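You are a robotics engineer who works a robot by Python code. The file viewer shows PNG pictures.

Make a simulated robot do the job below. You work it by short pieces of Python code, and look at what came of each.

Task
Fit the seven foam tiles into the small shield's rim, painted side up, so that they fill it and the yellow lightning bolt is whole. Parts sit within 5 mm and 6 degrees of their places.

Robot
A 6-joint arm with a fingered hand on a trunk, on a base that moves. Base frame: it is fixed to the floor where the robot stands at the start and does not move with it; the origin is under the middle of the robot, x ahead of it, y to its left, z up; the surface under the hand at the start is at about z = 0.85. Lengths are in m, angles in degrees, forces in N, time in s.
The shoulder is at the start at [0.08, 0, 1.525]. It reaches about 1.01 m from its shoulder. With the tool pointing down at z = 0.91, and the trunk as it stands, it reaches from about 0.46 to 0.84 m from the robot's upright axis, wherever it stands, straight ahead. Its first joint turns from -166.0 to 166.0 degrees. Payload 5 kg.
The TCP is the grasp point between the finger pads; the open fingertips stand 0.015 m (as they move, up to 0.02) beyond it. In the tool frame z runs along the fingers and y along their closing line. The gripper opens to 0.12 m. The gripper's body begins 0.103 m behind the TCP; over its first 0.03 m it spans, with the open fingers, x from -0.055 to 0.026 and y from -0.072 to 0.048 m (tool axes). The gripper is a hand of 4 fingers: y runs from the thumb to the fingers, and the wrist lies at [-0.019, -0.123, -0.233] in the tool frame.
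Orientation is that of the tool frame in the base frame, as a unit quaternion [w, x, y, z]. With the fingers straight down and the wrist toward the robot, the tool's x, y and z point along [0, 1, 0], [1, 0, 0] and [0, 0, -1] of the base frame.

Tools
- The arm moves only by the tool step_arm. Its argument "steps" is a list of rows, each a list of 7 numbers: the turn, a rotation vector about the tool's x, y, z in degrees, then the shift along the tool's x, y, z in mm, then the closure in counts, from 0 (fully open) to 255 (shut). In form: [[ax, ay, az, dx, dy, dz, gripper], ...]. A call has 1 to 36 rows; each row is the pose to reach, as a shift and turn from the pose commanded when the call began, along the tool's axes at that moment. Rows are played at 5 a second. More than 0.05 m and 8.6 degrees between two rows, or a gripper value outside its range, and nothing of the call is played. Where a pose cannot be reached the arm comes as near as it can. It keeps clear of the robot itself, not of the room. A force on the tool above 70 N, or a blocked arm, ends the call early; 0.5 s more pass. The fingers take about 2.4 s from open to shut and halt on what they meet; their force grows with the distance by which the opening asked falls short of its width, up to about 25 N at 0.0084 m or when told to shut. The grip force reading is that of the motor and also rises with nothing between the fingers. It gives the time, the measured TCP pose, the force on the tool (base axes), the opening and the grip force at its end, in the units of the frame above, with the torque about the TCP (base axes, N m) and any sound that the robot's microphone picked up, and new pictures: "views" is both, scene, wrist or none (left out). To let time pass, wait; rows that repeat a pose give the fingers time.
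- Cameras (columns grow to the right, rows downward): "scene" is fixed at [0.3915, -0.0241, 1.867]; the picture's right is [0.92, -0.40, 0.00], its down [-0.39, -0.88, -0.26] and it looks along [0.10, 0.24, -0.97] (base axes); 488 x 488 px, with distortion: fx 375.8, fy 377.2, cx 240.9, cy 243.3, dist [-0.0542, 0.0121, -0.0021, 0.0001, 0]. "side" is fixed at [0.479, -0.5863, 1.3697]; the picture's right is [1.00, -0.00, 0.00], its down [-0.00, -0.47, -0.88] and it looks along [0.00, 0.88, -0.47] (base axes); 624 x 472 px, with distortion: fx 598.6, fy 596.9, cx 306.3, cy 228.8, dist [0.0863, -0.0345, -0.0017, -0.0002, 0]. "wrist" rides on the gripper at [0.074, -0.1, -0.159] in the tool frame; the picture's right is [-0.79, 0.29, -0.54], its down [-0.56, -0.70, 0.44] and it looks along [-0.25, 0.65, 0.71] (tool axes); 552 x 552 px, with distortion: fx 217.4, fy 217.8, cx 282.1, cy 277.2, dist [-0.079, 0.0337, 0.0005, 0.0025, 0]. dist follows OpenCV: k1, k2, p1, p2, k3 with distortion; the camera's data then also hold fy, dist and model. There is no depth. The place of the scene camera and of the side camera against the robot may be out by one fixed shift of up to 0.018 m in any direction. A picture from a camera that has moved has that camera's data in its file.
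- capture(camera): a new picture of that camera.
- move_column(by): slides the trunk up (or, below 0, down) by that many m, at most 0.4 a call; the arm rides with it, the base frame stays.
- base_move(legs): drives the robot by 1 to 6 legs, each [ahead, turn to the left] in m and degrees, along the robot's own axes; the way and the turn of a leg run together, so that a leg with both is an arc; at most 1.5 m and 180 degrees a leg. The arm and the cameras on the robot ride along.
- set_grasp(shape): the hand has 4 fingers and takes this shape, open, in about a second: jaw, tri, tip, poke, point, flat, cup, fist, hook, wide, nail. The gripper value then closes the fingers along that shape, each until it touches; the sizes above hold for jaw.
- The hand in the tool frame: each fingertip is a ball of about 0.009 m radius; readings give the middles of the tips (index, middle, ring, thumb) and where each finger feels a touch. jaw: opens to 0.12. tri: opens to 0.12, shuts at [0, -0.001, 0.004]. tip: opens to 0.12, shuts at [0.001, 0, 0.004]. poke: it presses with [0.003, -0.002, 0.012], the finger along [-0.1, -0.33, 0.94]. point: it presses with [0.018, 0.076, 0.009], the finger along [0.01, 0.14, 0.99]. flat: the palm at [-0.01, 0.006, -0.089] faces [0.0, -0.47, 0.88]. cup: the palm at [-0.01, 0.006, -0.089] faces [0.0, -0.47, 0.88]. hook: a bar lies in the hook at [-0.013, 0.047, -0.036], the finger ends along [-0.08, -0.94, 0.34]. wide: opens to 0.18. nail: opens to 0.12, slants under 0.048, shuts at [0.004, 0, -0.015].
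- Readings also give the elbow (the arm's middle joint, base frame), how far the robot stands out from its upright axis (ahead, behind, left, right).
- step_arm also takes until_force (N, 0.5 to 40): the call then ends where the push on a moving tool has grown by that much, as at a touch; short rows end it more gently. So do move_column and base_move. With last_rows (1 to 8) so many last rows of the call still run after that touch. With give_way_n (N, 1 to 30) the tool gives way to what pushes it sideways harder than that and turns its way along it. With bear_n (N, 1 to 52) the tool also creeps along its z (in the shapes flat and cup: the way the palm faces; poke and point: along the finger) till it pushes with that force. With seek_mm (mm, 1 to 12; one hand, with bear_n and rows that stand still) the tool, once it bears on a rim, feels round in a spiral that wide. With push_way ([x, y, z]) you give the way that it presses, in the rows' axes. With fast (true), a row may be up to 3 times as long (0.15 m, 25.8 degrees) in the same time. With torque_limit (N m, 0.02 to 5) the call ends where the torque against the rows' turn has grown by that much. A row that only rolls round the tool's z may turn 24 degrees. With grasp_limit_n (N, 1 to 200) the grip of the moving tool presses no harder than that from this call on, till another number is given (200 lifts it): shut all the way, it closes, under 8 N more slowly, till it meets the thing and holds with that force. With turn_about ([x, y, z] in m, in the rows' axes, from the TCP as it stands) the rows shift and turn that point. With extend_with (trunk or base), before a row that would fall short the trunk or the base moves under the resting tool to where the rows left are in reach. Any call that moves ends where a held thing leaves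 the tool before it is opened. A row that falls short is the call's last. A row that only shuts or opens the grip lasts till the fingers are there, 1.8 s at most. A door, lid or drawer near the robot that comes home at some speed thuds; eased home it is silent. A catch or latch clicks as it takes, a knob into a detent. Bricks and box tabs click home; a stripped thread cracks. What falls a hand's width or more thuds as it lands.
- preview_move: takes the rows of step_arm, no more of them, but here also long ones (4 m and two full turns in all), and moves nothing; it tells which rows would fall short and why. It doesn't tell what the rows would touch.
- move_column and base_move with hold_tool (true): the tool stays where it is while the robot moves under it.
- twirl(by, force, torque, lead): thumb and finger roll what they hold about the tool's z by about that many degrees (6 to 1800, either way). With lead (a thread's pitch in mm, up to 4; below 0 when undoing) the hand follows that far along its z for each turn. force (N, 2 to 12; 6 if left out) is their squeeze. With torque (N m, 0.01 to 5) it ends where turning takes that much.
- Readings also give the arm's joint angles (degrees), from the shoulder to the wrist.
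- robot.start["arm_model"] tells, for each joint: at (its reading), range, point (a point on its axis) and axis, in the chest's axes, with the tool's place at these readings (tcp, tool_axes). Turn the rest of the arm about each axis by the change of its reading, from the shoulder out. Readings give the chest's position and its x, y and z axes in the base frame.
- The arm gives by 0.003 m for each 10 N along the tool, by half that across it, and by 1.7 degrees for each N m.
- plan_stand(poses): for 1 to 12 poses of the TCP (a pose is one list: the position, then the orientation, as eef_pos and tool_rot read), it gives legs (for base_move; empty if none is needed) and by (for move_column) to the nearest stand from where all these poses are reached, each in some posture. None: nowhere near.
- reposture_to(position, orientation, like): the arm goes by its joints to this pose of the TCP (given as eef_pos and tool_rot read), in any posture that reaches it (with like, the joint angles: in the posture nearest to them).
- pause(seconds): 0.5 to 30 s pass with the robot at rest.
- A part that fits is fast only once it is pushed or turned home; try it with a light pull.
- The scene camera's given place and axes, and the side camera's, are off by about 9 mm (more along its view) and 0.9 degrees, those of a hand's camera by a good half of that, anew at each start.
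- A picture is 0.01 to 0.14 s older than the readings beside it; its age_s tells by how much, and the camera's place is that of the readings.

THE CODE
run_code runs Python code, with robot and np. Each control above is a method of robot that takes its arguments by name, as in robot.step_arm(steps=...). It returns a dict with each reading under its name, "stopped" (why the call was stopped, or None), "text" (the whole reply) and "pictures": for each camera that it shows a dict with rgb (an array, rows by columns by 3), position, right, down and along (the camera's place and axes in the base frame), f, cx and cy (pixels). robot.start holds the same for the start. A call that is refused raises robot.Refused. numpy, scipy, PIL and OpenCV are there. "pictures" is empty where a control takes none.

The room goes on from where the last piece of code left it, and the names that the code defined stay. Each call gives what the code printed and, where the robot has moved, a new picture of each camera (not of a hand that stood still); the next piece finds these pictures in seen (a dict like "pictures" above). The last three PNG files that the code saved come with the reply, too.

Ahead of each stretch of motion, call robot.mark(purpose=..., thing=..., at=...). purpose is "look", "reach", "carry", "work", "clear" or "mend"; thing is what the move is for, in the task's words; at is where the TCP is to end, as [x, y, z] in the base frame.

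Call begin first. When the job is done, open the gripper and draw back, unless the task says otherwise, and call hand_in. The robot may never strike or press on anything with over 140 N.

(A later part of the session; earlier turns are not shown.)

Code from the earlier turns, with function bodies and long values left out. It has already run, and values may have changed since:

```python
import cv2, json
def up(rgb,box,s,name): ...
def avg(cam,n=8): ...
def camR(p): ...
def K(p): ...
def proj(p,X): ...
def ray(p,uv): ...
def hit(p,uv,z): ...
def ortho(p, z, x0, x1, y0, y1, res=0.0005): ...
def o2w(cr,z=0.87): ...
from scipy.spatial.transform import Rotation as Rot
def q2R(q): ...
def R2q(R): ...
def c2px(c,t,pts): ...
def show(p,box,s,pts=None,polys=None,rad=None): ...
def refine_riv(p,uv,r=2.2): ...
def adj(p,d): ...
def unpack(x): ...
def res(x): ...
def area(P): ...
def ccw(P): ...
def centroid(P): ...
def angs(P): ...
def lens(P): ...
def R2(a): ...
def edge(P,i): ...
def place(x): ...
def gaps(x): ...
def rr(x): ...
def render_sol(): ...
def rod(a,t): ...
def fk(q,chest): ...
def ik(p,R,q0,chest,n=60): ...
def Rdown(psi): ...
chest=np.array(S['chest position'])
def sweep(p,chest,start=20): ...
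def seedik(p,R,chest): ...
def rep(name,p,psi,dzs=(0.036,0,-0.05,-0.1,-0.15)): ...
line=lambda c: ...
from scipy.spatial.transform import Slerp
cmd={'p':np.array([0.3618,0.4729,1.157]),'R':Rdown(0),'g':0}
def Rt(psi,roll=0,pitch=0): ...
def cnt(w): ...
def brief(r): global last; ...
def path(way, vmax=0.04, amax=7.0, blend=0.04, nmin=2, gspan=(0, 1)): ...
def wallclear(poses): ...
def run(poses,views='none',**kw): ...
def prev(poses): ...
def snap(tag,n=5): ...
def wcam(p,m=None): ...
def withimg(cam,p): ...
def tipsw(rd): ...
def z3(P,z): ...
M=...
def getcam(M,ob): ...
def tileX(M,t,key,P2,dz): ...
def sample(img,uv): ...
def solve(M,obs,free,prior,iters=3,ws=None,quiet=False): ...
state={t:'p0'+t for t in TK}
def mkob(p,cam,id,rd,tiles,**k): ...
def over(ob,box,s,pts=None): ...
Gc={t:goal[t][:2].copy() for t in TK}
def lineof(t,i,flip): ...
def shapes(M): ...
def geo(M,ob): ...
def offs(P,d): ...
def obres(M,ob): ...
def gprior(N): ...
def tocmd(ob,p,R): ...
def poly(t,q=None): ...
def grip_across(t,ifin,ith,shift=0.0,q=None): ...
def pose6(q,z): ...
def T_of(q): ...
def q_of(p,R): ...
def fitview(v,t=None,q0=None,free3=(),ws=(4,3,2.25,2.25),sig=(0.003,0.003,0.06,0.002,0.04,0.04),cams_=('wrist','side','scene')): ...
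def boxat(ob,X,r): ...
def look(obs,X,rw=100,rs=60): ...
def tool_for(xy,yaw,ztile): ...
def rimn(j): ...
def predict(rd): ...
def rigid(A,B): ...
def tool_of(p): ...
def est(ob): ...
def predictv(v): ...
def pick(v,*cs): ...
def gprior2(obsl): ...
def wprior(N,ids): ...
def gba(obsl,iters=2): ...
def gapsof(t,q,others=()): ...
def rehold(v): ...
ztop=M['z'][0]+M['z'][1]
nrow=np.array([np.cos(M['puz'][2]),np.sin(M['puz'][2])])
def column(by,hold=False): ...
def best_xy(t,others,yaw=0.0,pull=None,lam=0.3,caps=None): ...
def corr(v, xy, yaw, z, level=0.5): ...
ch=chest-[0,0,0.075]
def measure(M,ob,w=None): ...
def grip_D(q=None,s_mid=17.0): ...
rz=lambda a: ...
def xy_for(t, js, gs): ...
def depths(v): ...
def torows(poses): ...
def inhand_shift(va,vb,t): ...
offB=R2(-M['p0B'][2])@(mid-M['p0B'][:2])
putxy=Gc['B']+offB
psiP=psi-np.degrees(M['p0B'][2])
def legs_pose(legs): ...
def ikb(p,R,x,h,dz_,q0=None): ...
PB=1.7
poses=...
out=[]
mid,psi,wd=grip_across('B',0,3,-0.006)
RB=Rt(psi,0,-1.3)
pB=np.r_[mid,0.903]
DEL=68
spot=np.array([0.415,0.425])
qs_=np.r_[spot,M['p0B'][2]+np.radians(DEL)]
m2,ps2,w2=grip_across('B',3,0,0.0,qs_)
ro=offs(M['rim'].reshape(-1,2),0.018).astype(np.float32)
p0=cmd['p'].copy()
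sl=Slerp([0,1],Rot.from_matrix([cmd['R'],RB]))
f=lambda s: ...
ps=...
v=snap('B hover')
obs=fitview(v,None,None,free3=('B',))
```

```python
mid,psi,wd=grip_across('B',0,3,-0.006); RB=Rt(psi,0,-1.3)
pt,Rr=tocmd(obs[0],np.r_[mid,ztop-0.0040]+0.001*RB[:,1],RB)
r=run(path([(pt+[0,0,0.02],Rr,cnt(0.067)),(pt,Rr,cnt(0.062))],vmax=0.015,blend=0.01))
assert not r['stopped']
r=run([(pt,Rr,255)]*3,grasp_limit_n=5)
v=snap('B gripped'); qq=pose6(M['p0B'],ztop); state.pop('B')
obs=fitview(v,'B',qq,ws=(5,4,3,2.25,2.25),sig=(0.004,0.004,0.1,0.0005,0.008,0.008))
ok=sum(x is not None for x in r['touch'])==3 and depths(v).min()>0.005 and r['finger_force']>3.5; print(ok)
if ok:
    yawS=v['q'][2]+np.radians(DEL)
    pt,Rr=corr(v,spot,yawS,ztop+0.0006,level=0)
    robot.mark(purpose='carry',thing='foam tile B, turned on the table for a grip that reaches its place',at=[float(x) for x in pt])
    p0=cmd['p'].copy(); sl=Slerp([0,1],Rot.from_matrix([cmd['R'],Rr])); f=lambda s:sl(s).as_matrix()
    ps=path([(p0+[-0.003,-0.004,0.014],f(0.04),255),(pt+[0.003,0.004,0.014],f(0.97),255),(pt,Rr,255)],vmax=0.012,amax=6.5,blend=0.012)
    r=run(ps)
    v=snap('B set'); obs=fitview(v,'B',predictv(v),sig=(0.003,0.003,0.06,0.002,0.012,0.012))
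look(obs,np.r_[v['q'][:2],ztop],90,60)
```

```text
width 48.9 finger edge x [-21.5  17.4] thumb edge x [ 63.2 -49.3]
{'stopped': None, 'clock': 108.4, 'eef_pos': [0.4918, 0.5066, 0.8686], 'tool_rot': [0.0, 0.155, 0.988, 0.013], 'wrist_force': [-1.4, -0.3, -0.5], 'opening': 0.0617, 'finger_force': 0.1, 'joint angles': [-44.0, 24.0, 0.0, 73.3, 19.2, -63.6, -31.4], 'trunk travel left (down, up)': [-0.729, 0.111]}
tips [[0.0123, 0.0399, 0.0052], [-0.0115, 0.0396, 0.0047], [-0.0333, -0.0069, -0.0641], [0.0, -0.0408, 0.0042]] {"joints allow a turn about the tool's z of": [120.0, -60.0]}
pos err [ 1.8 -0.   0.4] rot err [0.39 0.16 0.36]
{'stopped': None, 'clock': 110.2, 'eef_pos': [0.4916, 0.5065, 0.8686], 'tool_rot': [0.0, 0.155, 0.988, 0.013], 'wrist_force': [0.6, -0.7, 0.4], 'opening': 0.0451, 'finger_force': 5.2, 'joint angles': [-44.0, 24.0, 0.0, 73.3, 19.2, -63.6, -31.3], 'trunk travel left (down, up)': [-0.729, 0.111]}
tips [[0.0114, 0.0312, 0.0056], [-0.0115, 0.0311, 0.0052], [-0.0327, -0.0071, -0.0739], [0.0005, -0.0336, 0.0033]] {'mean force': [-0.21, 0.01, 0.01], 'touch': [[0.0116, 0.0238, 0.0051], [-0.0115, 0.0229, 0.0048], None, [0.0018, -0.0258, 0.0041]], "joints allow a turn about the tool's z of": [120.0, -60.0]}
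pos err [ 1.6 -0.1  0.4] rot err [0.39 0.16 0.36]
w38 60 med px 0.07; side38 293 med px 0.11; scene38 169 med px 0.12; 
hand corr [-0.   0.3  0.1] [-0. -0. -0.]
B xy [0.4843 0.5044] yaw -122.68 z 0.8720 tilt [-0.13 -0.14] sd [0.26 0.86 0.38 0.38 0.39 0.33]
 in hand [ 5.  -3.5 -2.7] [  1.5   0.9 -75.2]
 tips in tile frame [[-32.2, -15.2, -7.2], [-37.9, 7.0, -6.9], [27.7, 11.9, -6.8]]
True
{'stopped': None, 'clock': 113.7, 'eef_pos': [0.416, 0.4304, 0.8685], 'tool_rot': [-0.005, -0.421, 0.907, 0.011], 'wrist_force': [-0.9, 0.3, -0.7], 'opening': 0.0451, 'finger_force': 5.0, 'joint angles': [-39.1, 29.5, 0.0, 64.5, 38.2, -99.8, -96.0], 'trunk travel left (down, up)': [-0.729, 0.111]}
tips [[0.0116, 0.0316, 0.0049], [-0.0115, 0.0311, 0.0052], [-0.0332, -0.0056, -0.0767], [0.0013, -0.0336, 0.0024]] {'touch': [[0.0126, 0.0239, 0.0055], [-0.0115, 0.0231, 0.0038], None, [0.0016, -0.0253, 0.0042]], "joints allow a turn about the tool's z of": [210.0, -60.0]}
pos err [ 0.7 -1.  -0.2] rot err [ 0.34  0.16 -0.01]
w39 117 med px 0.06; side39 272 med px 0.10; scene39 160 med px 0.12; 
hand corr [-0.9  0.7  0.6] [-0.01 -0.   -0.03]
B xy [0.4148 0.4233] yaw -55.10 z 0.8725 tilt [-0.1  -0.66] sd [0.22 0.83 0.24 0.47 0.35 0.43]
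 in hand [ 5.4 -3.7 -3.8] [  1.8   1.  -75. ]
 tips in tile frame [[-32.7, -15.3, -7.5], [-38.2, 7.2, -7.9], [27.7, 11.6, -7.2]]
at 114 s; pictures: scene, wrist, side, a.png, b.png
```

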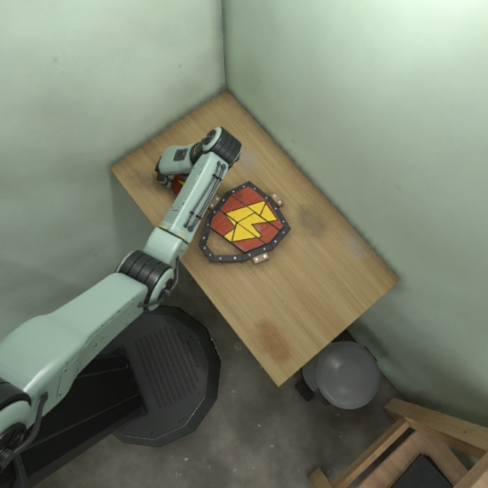

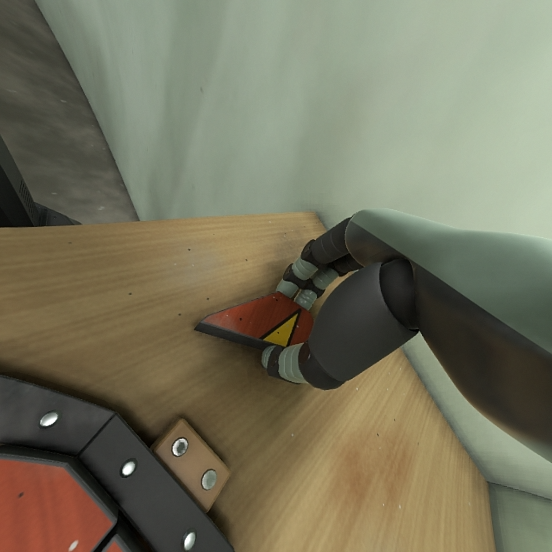

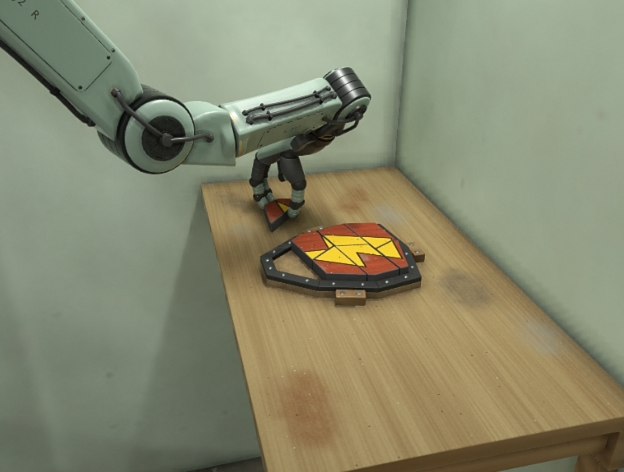

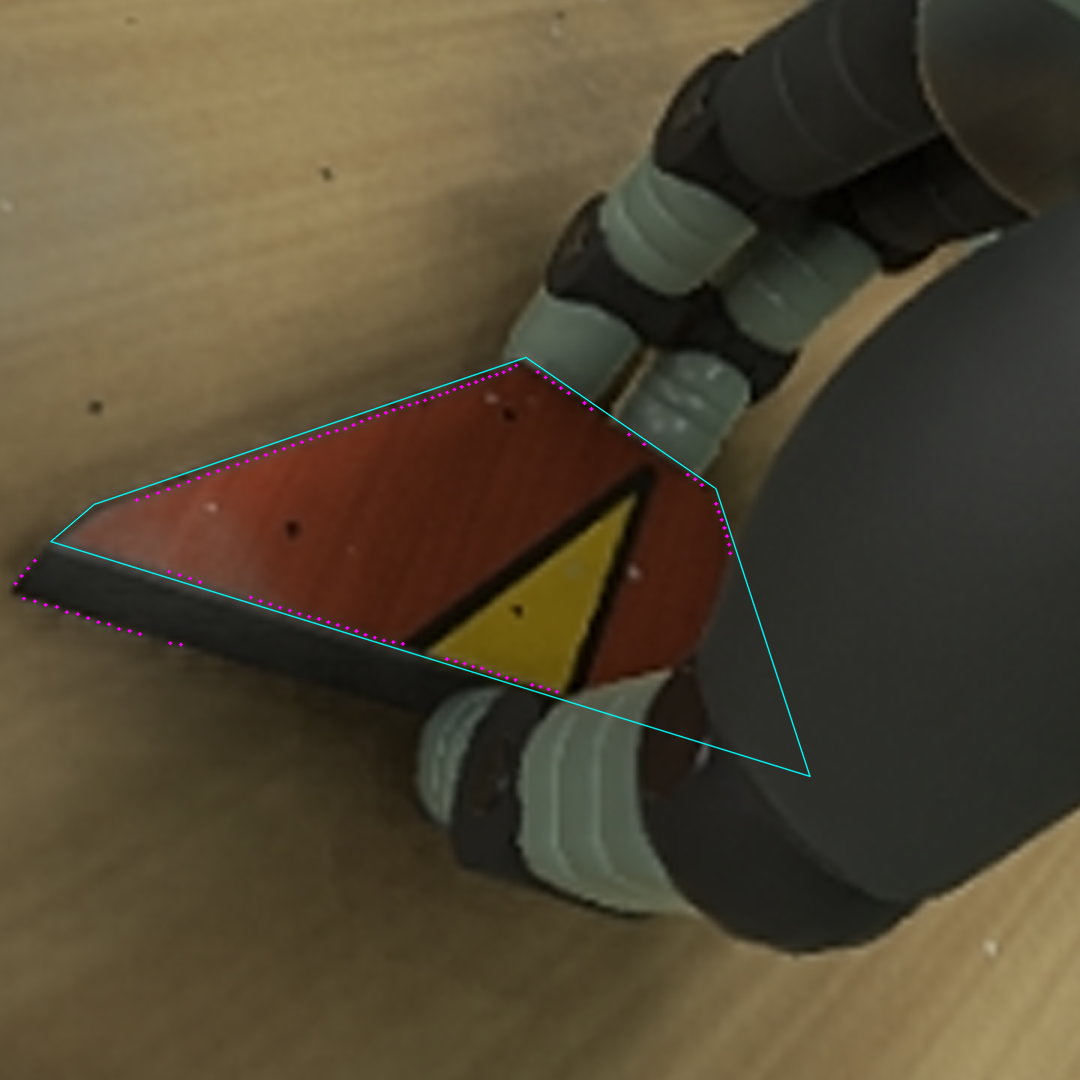

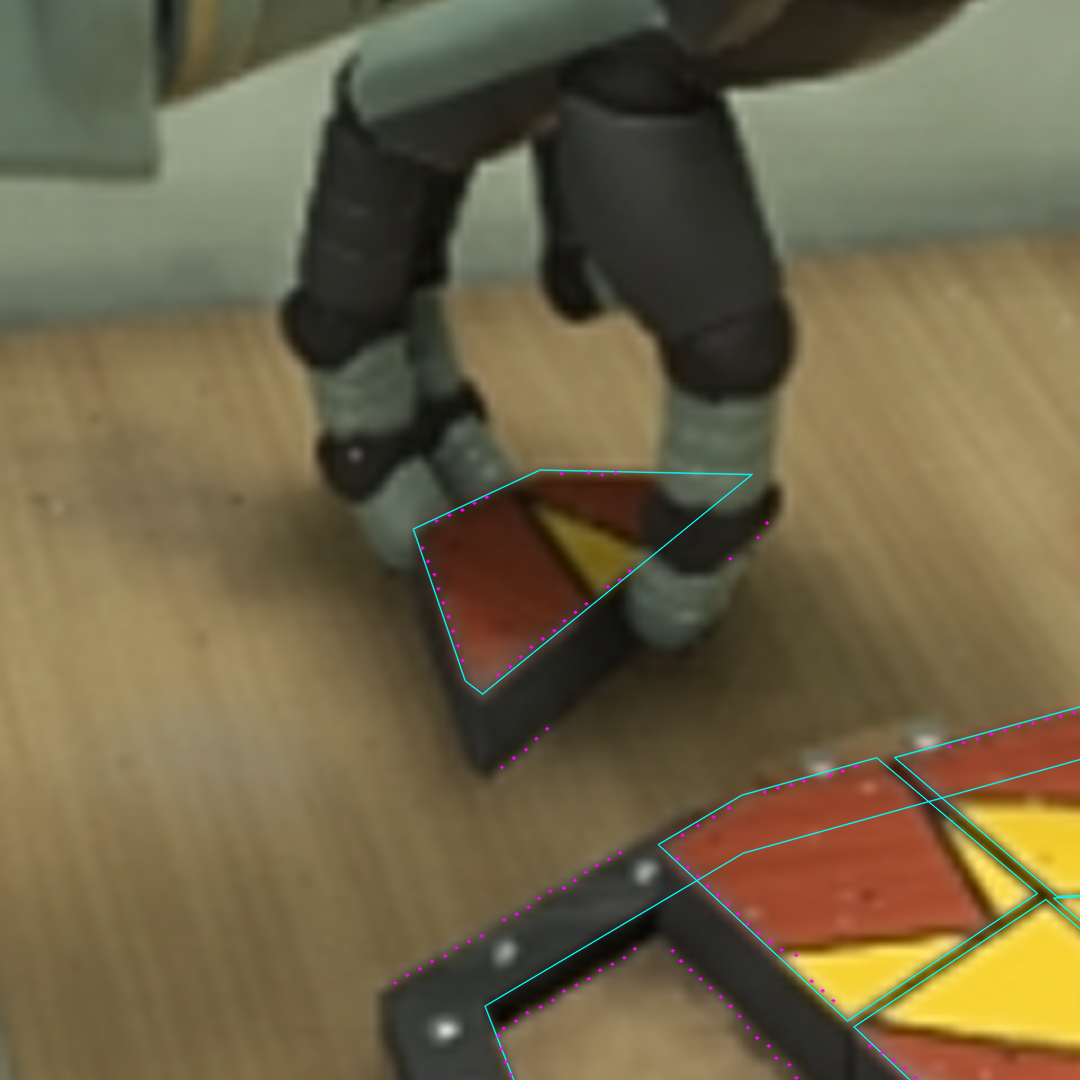

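```python
M['ptB']=v['q'][:3].copy(); state['B']='ptB'
robot.mark(purpose='clear',thing='foam tile B',at=[float(cmd['p'][0]),float(cmd['p'][1]),0.9])
r=run([(cmd['p'],cmd['R'],cnt(0.064))])
mid,psi,wd=grip_across('B',3,0,0.008); RB=Rt(psi,0,-1.8); pB=np.r_[mid,0.895]
robot.mark(purpose='reach',thing='foam tile B, from its other side',at=[float(mid[0]),float(mid[1]),0.869])
p0=cmd['p'].copy(); psi0=np.degrees(np.arctan2(cmd['R'][1,1],cmd['R'][0,1]))
ps=path([(p0+[0,0,0.028],cmd['R'],cnt(0.066)),(np.r_[(p0[:2]+mid)/2,0.903],Rt((psi0+psi)/2,0,-1.5),cnt(0.068)),(pB+[0,0,0.004],RB,cnt(0.068)),(pB,RB,cnt(0.068))],vmax=0.016,amax=7.8,blend=0.01)
txt=robot.preview_move(steps=torows(ps))['text']; print(len(ps),wallclear(ps),txt); assert txt.startswith('every row')
r=run(ps)
v=snap('B hover 2'); obs=fitview(v,None,None,free3=('B',)); look(obs,np.r_[M['ptB'][:2],ztop],90,70)
```

```text
{'stopped': None, 'clock': 115.1, 'eef_pos': [0.4161, 0.4304, 0.8683], 'tool_rot': [-0.005, -0.421, 0.907, 0.011], 'wrist_force': [0.1, 0.0, 0.1], 'opening': 0.0636, 'finger_force': 0.1, 'joint angles': [-39.1, 29.5, 0.0, 64.5, 38.2, -99.7, -96.0], 'trunk travel left (down, up)': [-0.729, 0.111]}
tips [[0.0123, 0.0413, 0.005], [-0.011, 0.041, 0.0052], [-0.0331, -0.0076, -0.0658], [-0.0002, -0.0424, 0.0036]] {'mean force': [0.07, -0.1, 0.33], "joints allow a turn about the tool's z of": [210.0, -60.0]}
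pos err [ 0.8 -1.  -0.4] rot err [ 0.34  0.16 -0.01]
width 48.7 finger edge x [-71.8  44.1] thumb edge x [ 25.9 -11.9]
26 [0.029 0.151] every row is in reach
fingertips at the last pose, as now bent (base frame): [[0.458, 0.421, 0.892], [0.448, 0.401, 0.892], [0.392, 0.404, 0.961], [0.379, 0.448, 0.891]]
{'stopped': None, 'clock': 120.7, 'eef_pos': [0.4162, 0.4289, 0.8965], 'tool_rot': [0.011, 0.851, 0.524, 0.01], 'wrist_force': [-0.5, -0.9, 0.6], 'opening': 0.0668, 'finger_force': 0.1, 'joint angles': [-65.8, 20.0, 0.0, 84.1, -39.7, -102.2, 83.3], 'trunk travel left (down, up)': [-0.729, 0.111]}
tips [[0.0119, 0.0431, 0.0051], [-0.0112, 0.0425, 0.0056], [-0.0331, -0.0076, -0.0658], [0.0003, -0.0436, 0.0047]] {"joints allow a turn about the tool's z of": [30.0, -210.0]}
pos err [ 1.3 -0.3  1.5] rot err [ 0.34 -0.03  0.1 ]
w40 171 med px 0.08; side40 293 med px 0.10; scene40 187 med px 0.12; 
hand corr [-1.5 -0.7 -1.3] [ 0.07  0.01 -0.07]
B off goal [-30.1 207.5] yaw -55.28 sd [0.18 0.3  0.25]
at 121 s; pictures: scene, wrist, side, a.png, b.png
```

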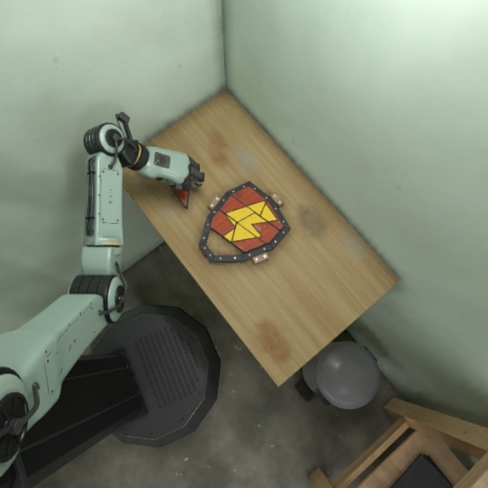

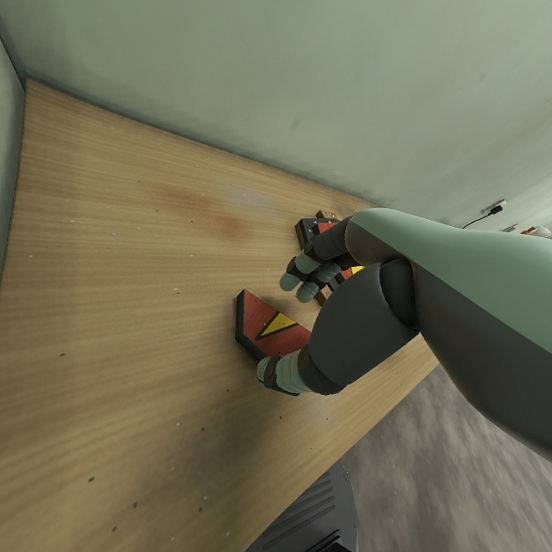

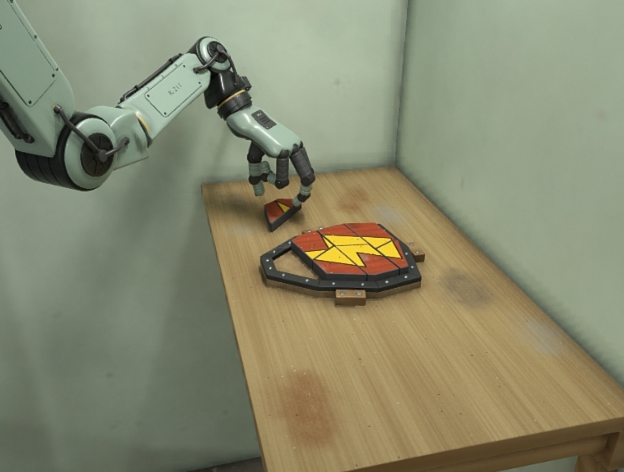

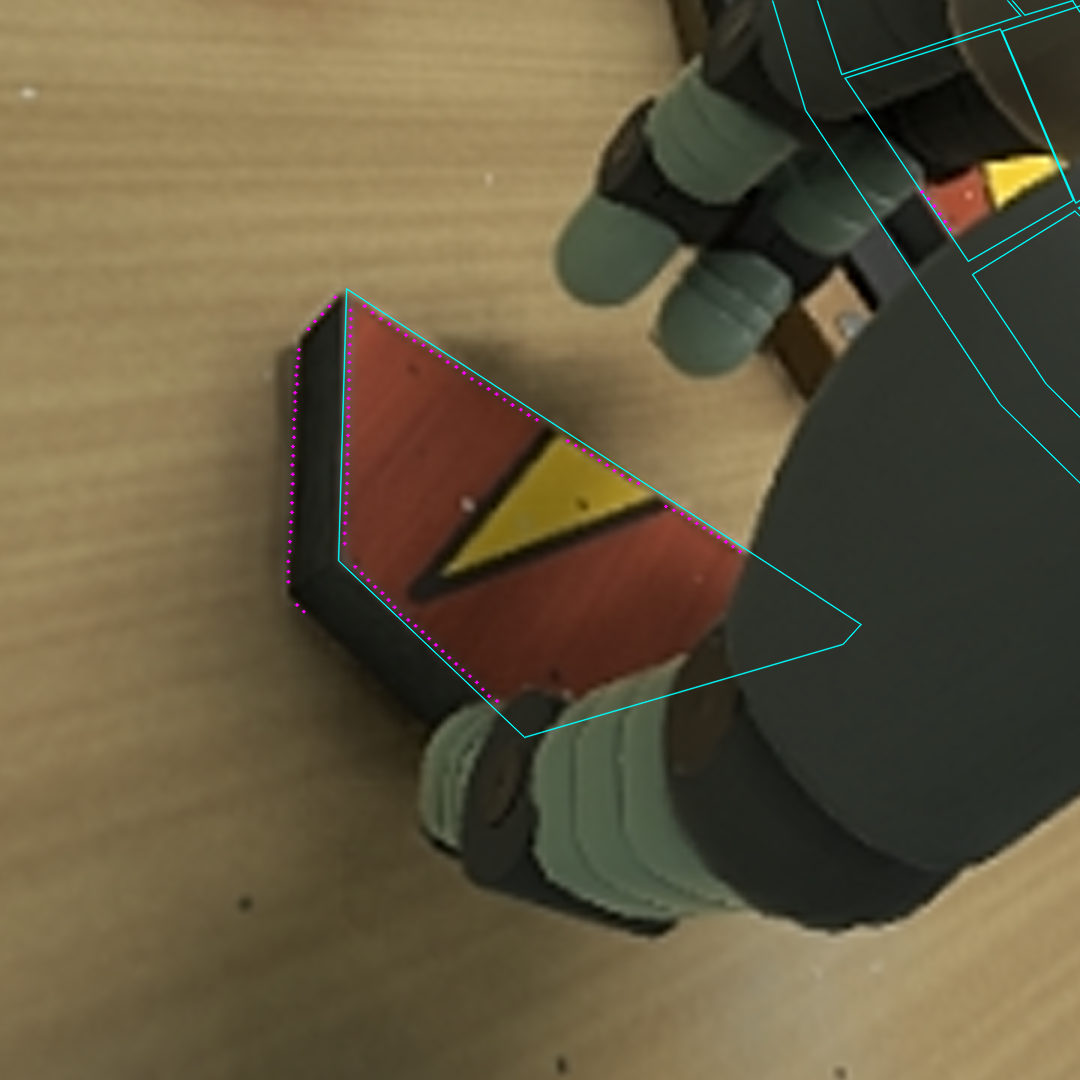

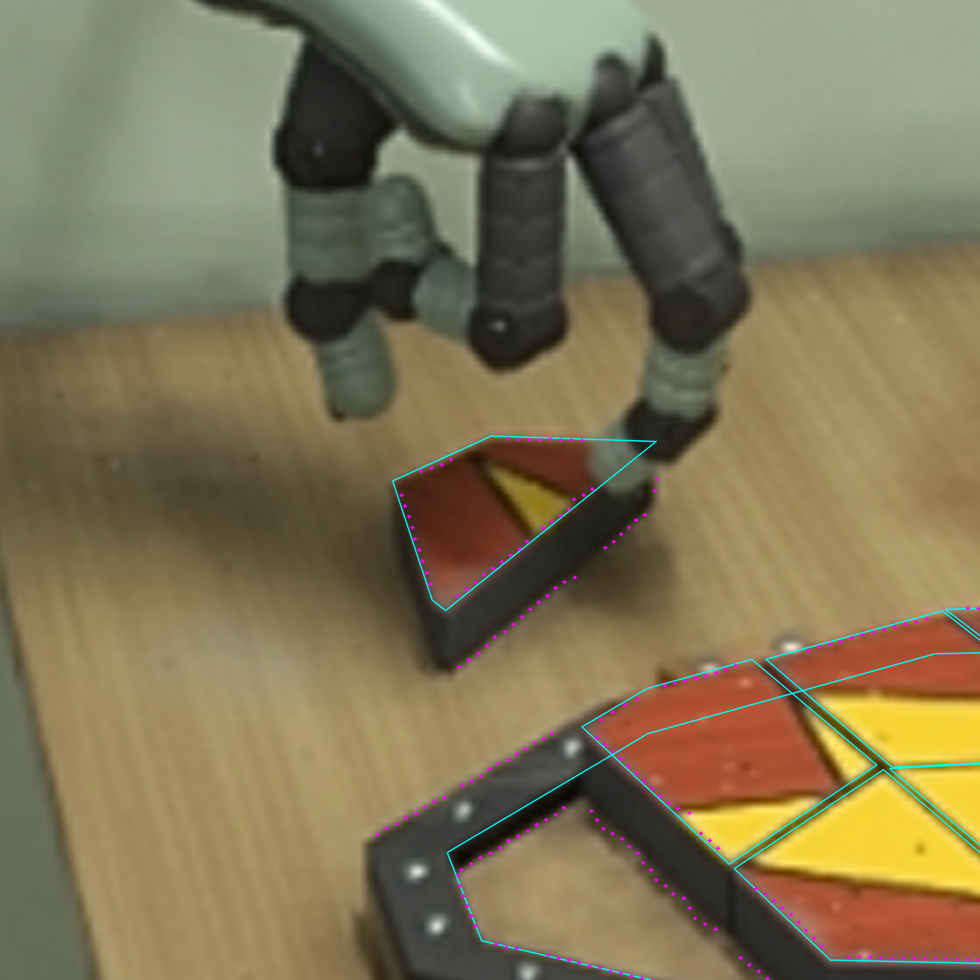

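```python
mid,psi,wd=grip_across('B',3,0,0.007); RB=Rt(psi,0,-2.2)
tgt=np.r_[mid,ztop-0.0022]+0.001*RB[:,1]
pt,Rr=tocmd(obs[0],tgt,RB)
r=run(path([(pt+[0,0,0.014],Rr,cnt(0.066)),(pt,Rr,cnt(0.062))],vmax=0.012,blend=0.01))
assert not r['stopped']
v=snap('B at'); obs=fitview(v,None,None,ws=(3,2.25,2.25)); e=est(obs[0])[0]-tgt; print('err',(e*1e3).round(1))
fix=abs(e[2])>0.0007
if fix: pt=pt-[0,0,e[2]]
r=run([(pt,Rr,cnt(0.062))]*int(fix)+[(pt,Rr,255)]*3,grasp_limit_n=5)
v=snap('B gripped 2'); qq=pose6(M['ptB'],ztop); state.pop('B')
obs=fitview(v,'B',qq,ws=(5,4,3,2.25,2.25),sig=(0.004,0.004,0.1,0.0005,0.008,0.008)); look(obs,np.r_[v['q'][:2],ztop],90,60)
```

```text
width 49.0 finger edge x [-70.8  45.1] thumb edge x [ 26.9 -10.9]
{'stopped': None, 'clock': 121.9, 'eef_pos': [0.4155, 0.4293, 0.8687], 'tool_rot': [0.017, 0.854, 0.52, 0.009], 'wrist_force': [0.4, 0.3, 0.2], 'opening': 0.0633, 'finger_force': 0.1, 'joint angles': [-66.0, 19.8, 0.0, 79.6, -39.8, -99.5, 86.4], 'trunk travel left (down, up)': [-0.729, 0.111]}
tips [[0.0117, 0.0415, 0.0052], [-0.0108, 0.0412, 0.0057], [-0.0334, -0.0077, -0.066], [-0.0004, -0.0408, 0.0042]] {"joints allow a turn about the tool's z of": [40.0, -250.0]}
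pos err [ 0.4  1.2 -0.3] rot err [ 0.24  0.11 -0.17]
w41 167 med px 0.11; side41 288 med px 0.10; scene41 173 med px 0.11; 
hand corr [-1.2  0.4  0.9] [-0.    0.03  0.03]
err [-0.8 -0.5 -0.4]
{'stopped': None, 'clock': 123.8, 'eef_pos': [0.4155, 0.4295, 0.8688], 'tool_rot': [0.017, 0.854, 0.521, 0.008], 'wrist_force': [-0.7, 0.4, -0.4], 'opening': 0.045, 'finger_force': 4.7, 'joint angles': [-66.0, 19.8, 0.0, 79.6, -39.8, -99.5, 86.4], 'trunk travel left (down, up)': [-0.729, 0.111]}
tips [[0.0124, 0.0296, 0.0057], [-0.0105, 0.0307, 0.0053], [-0.033, -0.008, -0.0737], [-0.0003, -0.0355, 0.0036]] {'mean force': [0.24, 0.04, 0.11], 'touch': [[0.011, 0.0231, 0.0039], [-0.0111, 0.0227, 0.0041], None, [-0.0013, -0.0278, 0.0045]], "joints allow a turn about the tool's z of": [40.0, -250.0]}
pos err [ 0.4  1.4 -0.2] rot err [ 0.18  0.21 -0.07]
w42 155 med px 0.08; side42 278 med px 0.10; scene42 178 med px 0.10; 
hand corr [-1.3  0.7  0.7] [-0.07 -0.    0.02]
B xy [0.4142 0.4243] yaw -54.69 z 0.8721 tilt [-0.13 -0.47] sd [0.22 0.38 0.32 0.22 0.25 0.29]
 in hand [-4.1  1.9 -2.7] [  1.5  -1.5 117.4]
 tips in tile frame [[17.2, 27.5, -7.7], [28.7, 7.7, -7.1], [-34.7, -13.8, -7.4]]
at 124 s; pictures: scene, wrist, side, a.png, b.png
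```

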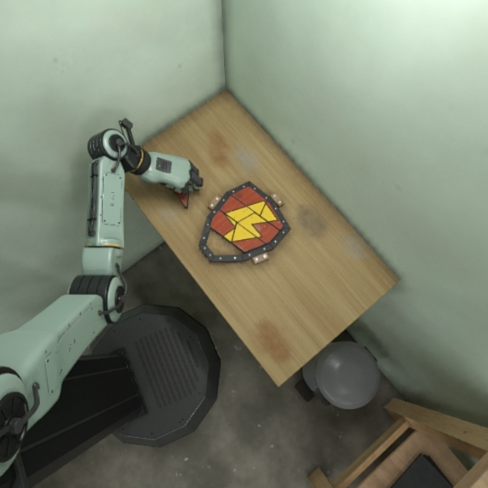

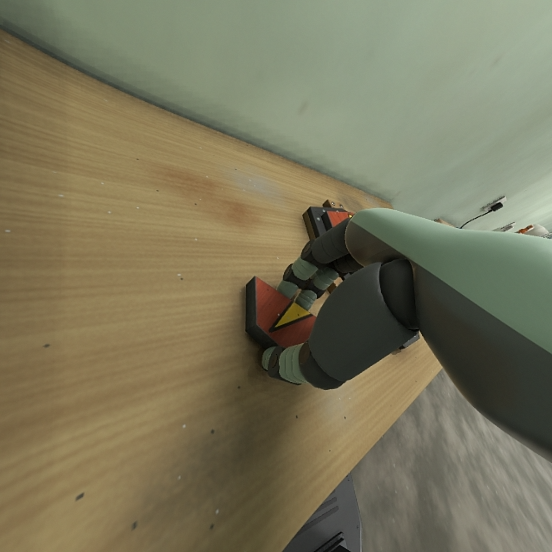

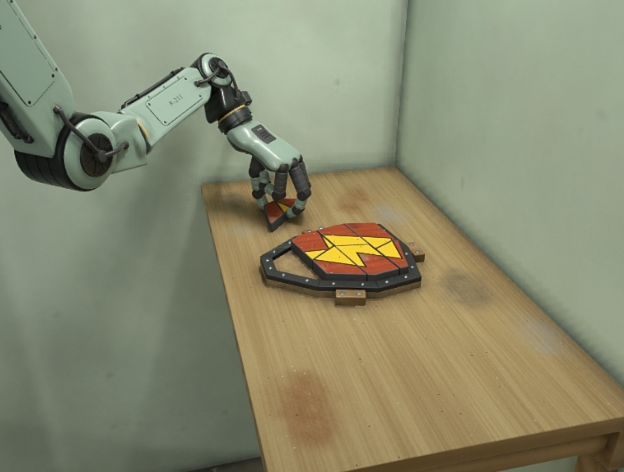

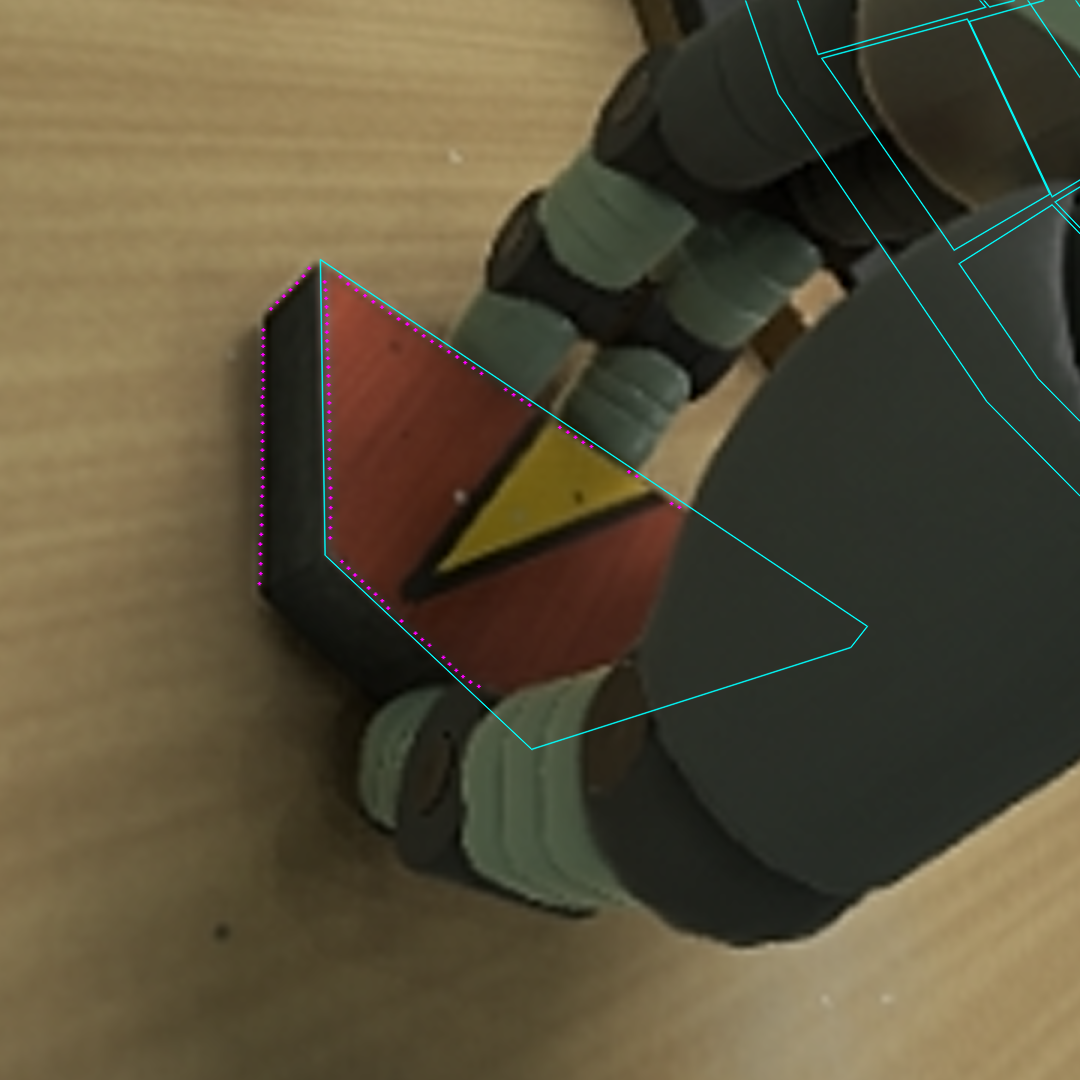

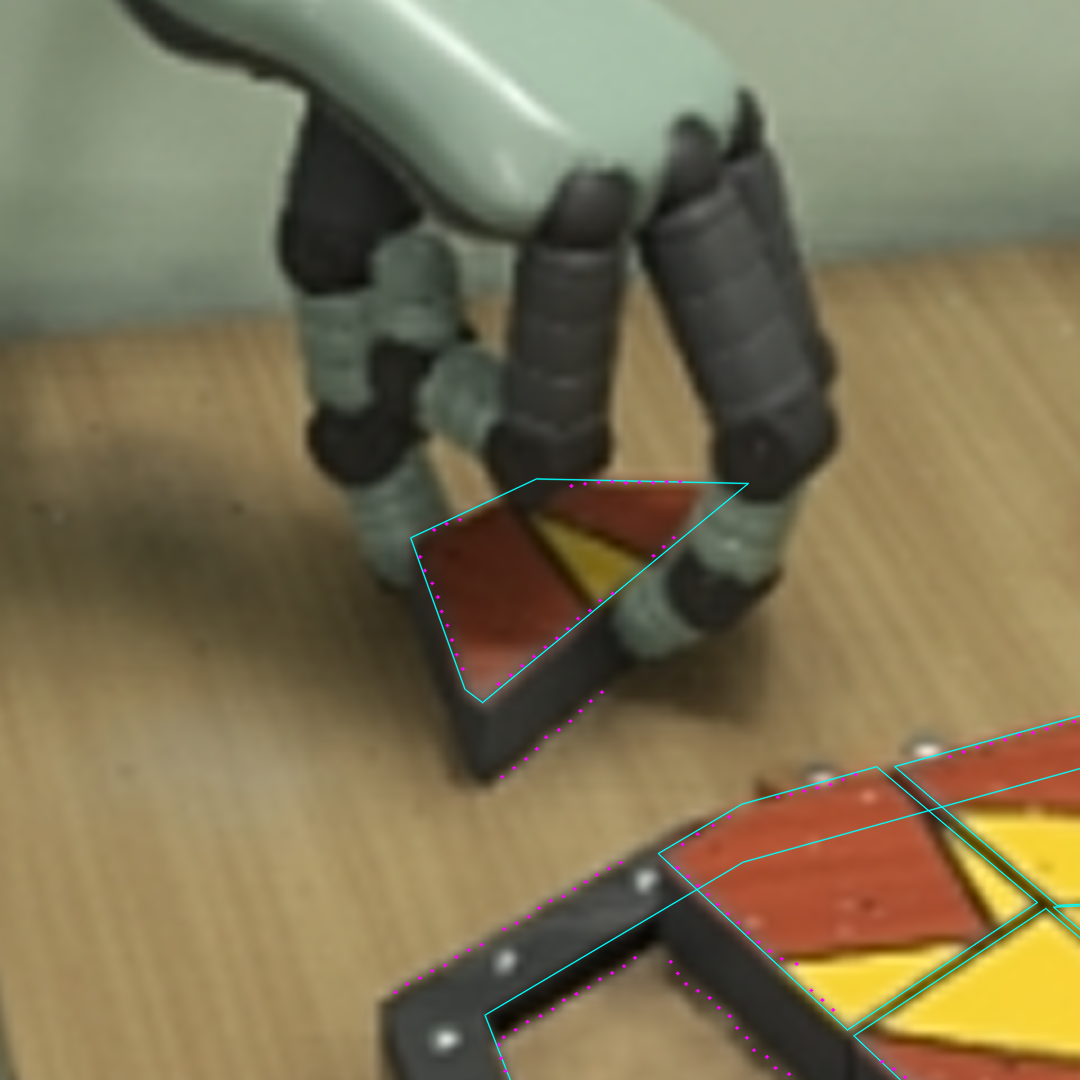

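```python
obs=v['obs']
pt,Rr=tocmd(obs[0],*tool_for(Gc['B']-0.0005*nrow,0,0.9075))
print(pt, np.degrees(Rot.from_matrix(Rr@cmd['R'].T).as_rotvec()))
p0=cmd['p'].copy(); R0=cmd['R'].copy()
sl=Slerp([0,1],Rot.from_matrix([R0,Rr]))
way=[(p0+[0,0,0.022],R0,255),(p0+[0,-0.004,0.05],sl(0.06).as_matrix(),255),(pt+[0,0.0,0.018],Rr,255),(pt,Rr,255)]
P=path(way,vmax=0.022,blend=0.02)
print(len(P)); 
for p,R,g in P: print(p.round(4))
print(prev(P))
```

```text
[0.44172017 0.21858641 0.90444334] [-0.10265982  0.4954128  54.68582474]
15
[0.4151 0.4281 0.8743]
[0.4151 0.4278 0.8902]
[0.4151 0.4251 0.9111]
[0.4168 0.4109 0.9192]
[0.4195 0.3899 0.9196]
[0.4223 0.3689 0.9199]
[0.425  0.3479 0.9203]
[0.4277 0.3268 0.9206]
[0.4304 0.3058 0.921 ]
[0.4331 0.2848 0.9213]
[0.4359 0.2638 0.9217]
[0.4386 0.2428 0.922 ]
[0.4412 0.2229 0.9212]
[0.4417 0.2186 0.9097]
[0.4417 0.2186 0.9044]
every row is in reach
fingertips at the last pose, as now bent (base frame): [[0.464, 0.243, 0.9], [0.476, 0.223, 0.9], [0.449, 0.185, 0.978], [0.412, 0.202, 0.899]]
None
at 124 s; pictures: scene, wrist, side
```

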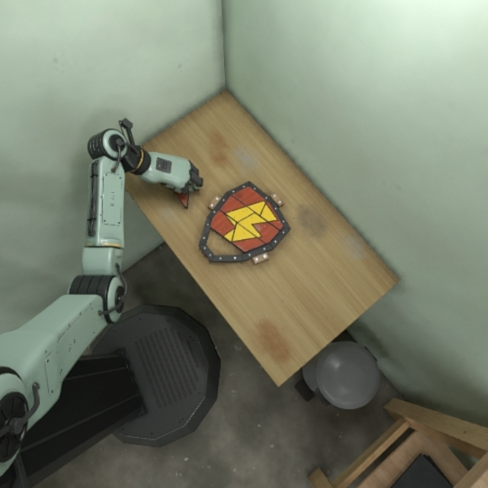

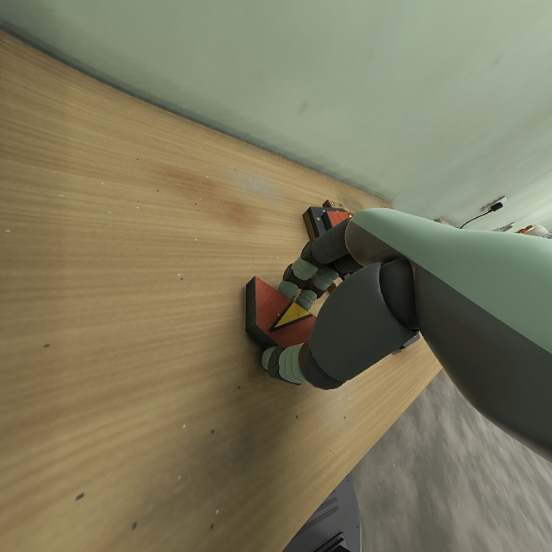

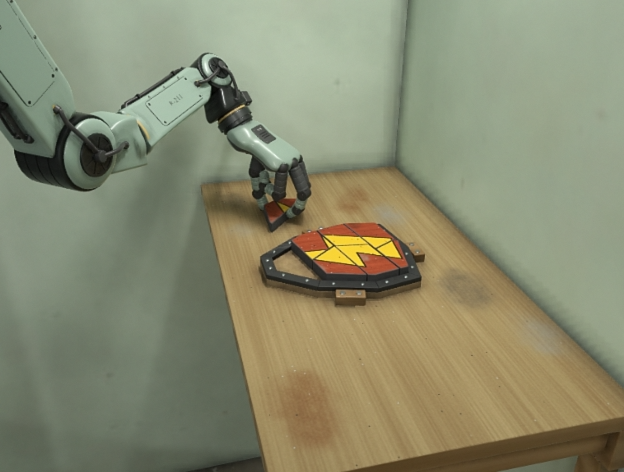

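```python
print(wallclear(P))
robot.mark(purpose='carry',thing='foam tile at the tip of the shield',at=[float(x) for x in pt-[0,0,0.0055]])
r=run(P)
v=snap('B hover'); obs=fitview(v,'B',predictv(v),free3=('A','C'),sig=(0.003,0.003,0.06,0.002,0.008,0.008))
print(gapsof('B',v['q'],['A','C'])); print(depths(v), (v['q'][:2]-Gc['B'])*1e3)
look(obs,np.r_[Gc['B'],0.89])
```

```text
[0.028 0.237]
{'stopped': None, 'clock': 127.2, 'eef_pos': [0.4428, 0.2182, 0.905], 'tool_rot': [0.011, 0.518, 0.855, 0.012], 'wrist_force': [-0.6, 0.7, -0.4], 'opening': 0.045, 'finger_force': 5.2, 'joint angles': [-29.0, -10.7, 0.0, 122.7, -1.2, -73.1, 1.3], 'trunk travel left (down, up)': [-0.729, 0.111]}
tips [[0.0124, 0.0296, 0.0057], [-0.0105, 0.0307, 0.0053], [-0.033, -0.0052, -0.0755], [-0.0003, -0.0355, 0.0036]] {'touch': [[0.0113, 0.0232, 0.0044], [-0.011, 0.0229, 0.0045], None, [-0.0019, -0.0278, 0.0041]], "joints allow a turn about the tool's z of": [80.0, -90.0]}
pos err [ 1.1 -0.4  0.6] rot err [-0.02  0.1   0.05]
w43 138 med px 0.05; side43 160 med px 0.09; scene43 108 med px 0.12; 
hand corr [-0.7  0.1 -0.7] [-0.02  0.01  0.04]
B xy [0.4452 0.2155] yaw 0.26 z 0.9079 tilt [ 0.63 -0.12] sd [0.22 0.33 0.52 0.26 0.29 0.4 ]
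 in hand [-4.1  1.8 -2.6] [  1.9  -1.  117.3]
 tips in tile frame [[17.4, 27.5, -7.8], [28.9, 7.6, -7.0], [-34.7, -13.7, -7.3]]
A off goal [-0.7 -0.1] yaw 0.64 sd [0.47 0.48 0.73]
C off goal [-0.2  0.2] yaw -1.85 sd [0.84 0.45 1.05]
{'r2': [0.5, 0.7], 'r3': [-0.3, 0.1], 'r4': [-0.1, -0.1], 'L1A': [2.1, 1.6], 'L1C': [1.3, 2.9], 'r1': [1.4, 1.6]}
[0.00778964 0.00700911 0.00726019] [ 0.10827706 -1.15462474]
at 127 s; pictures: scene, wrist, side, a.png, b.png
```

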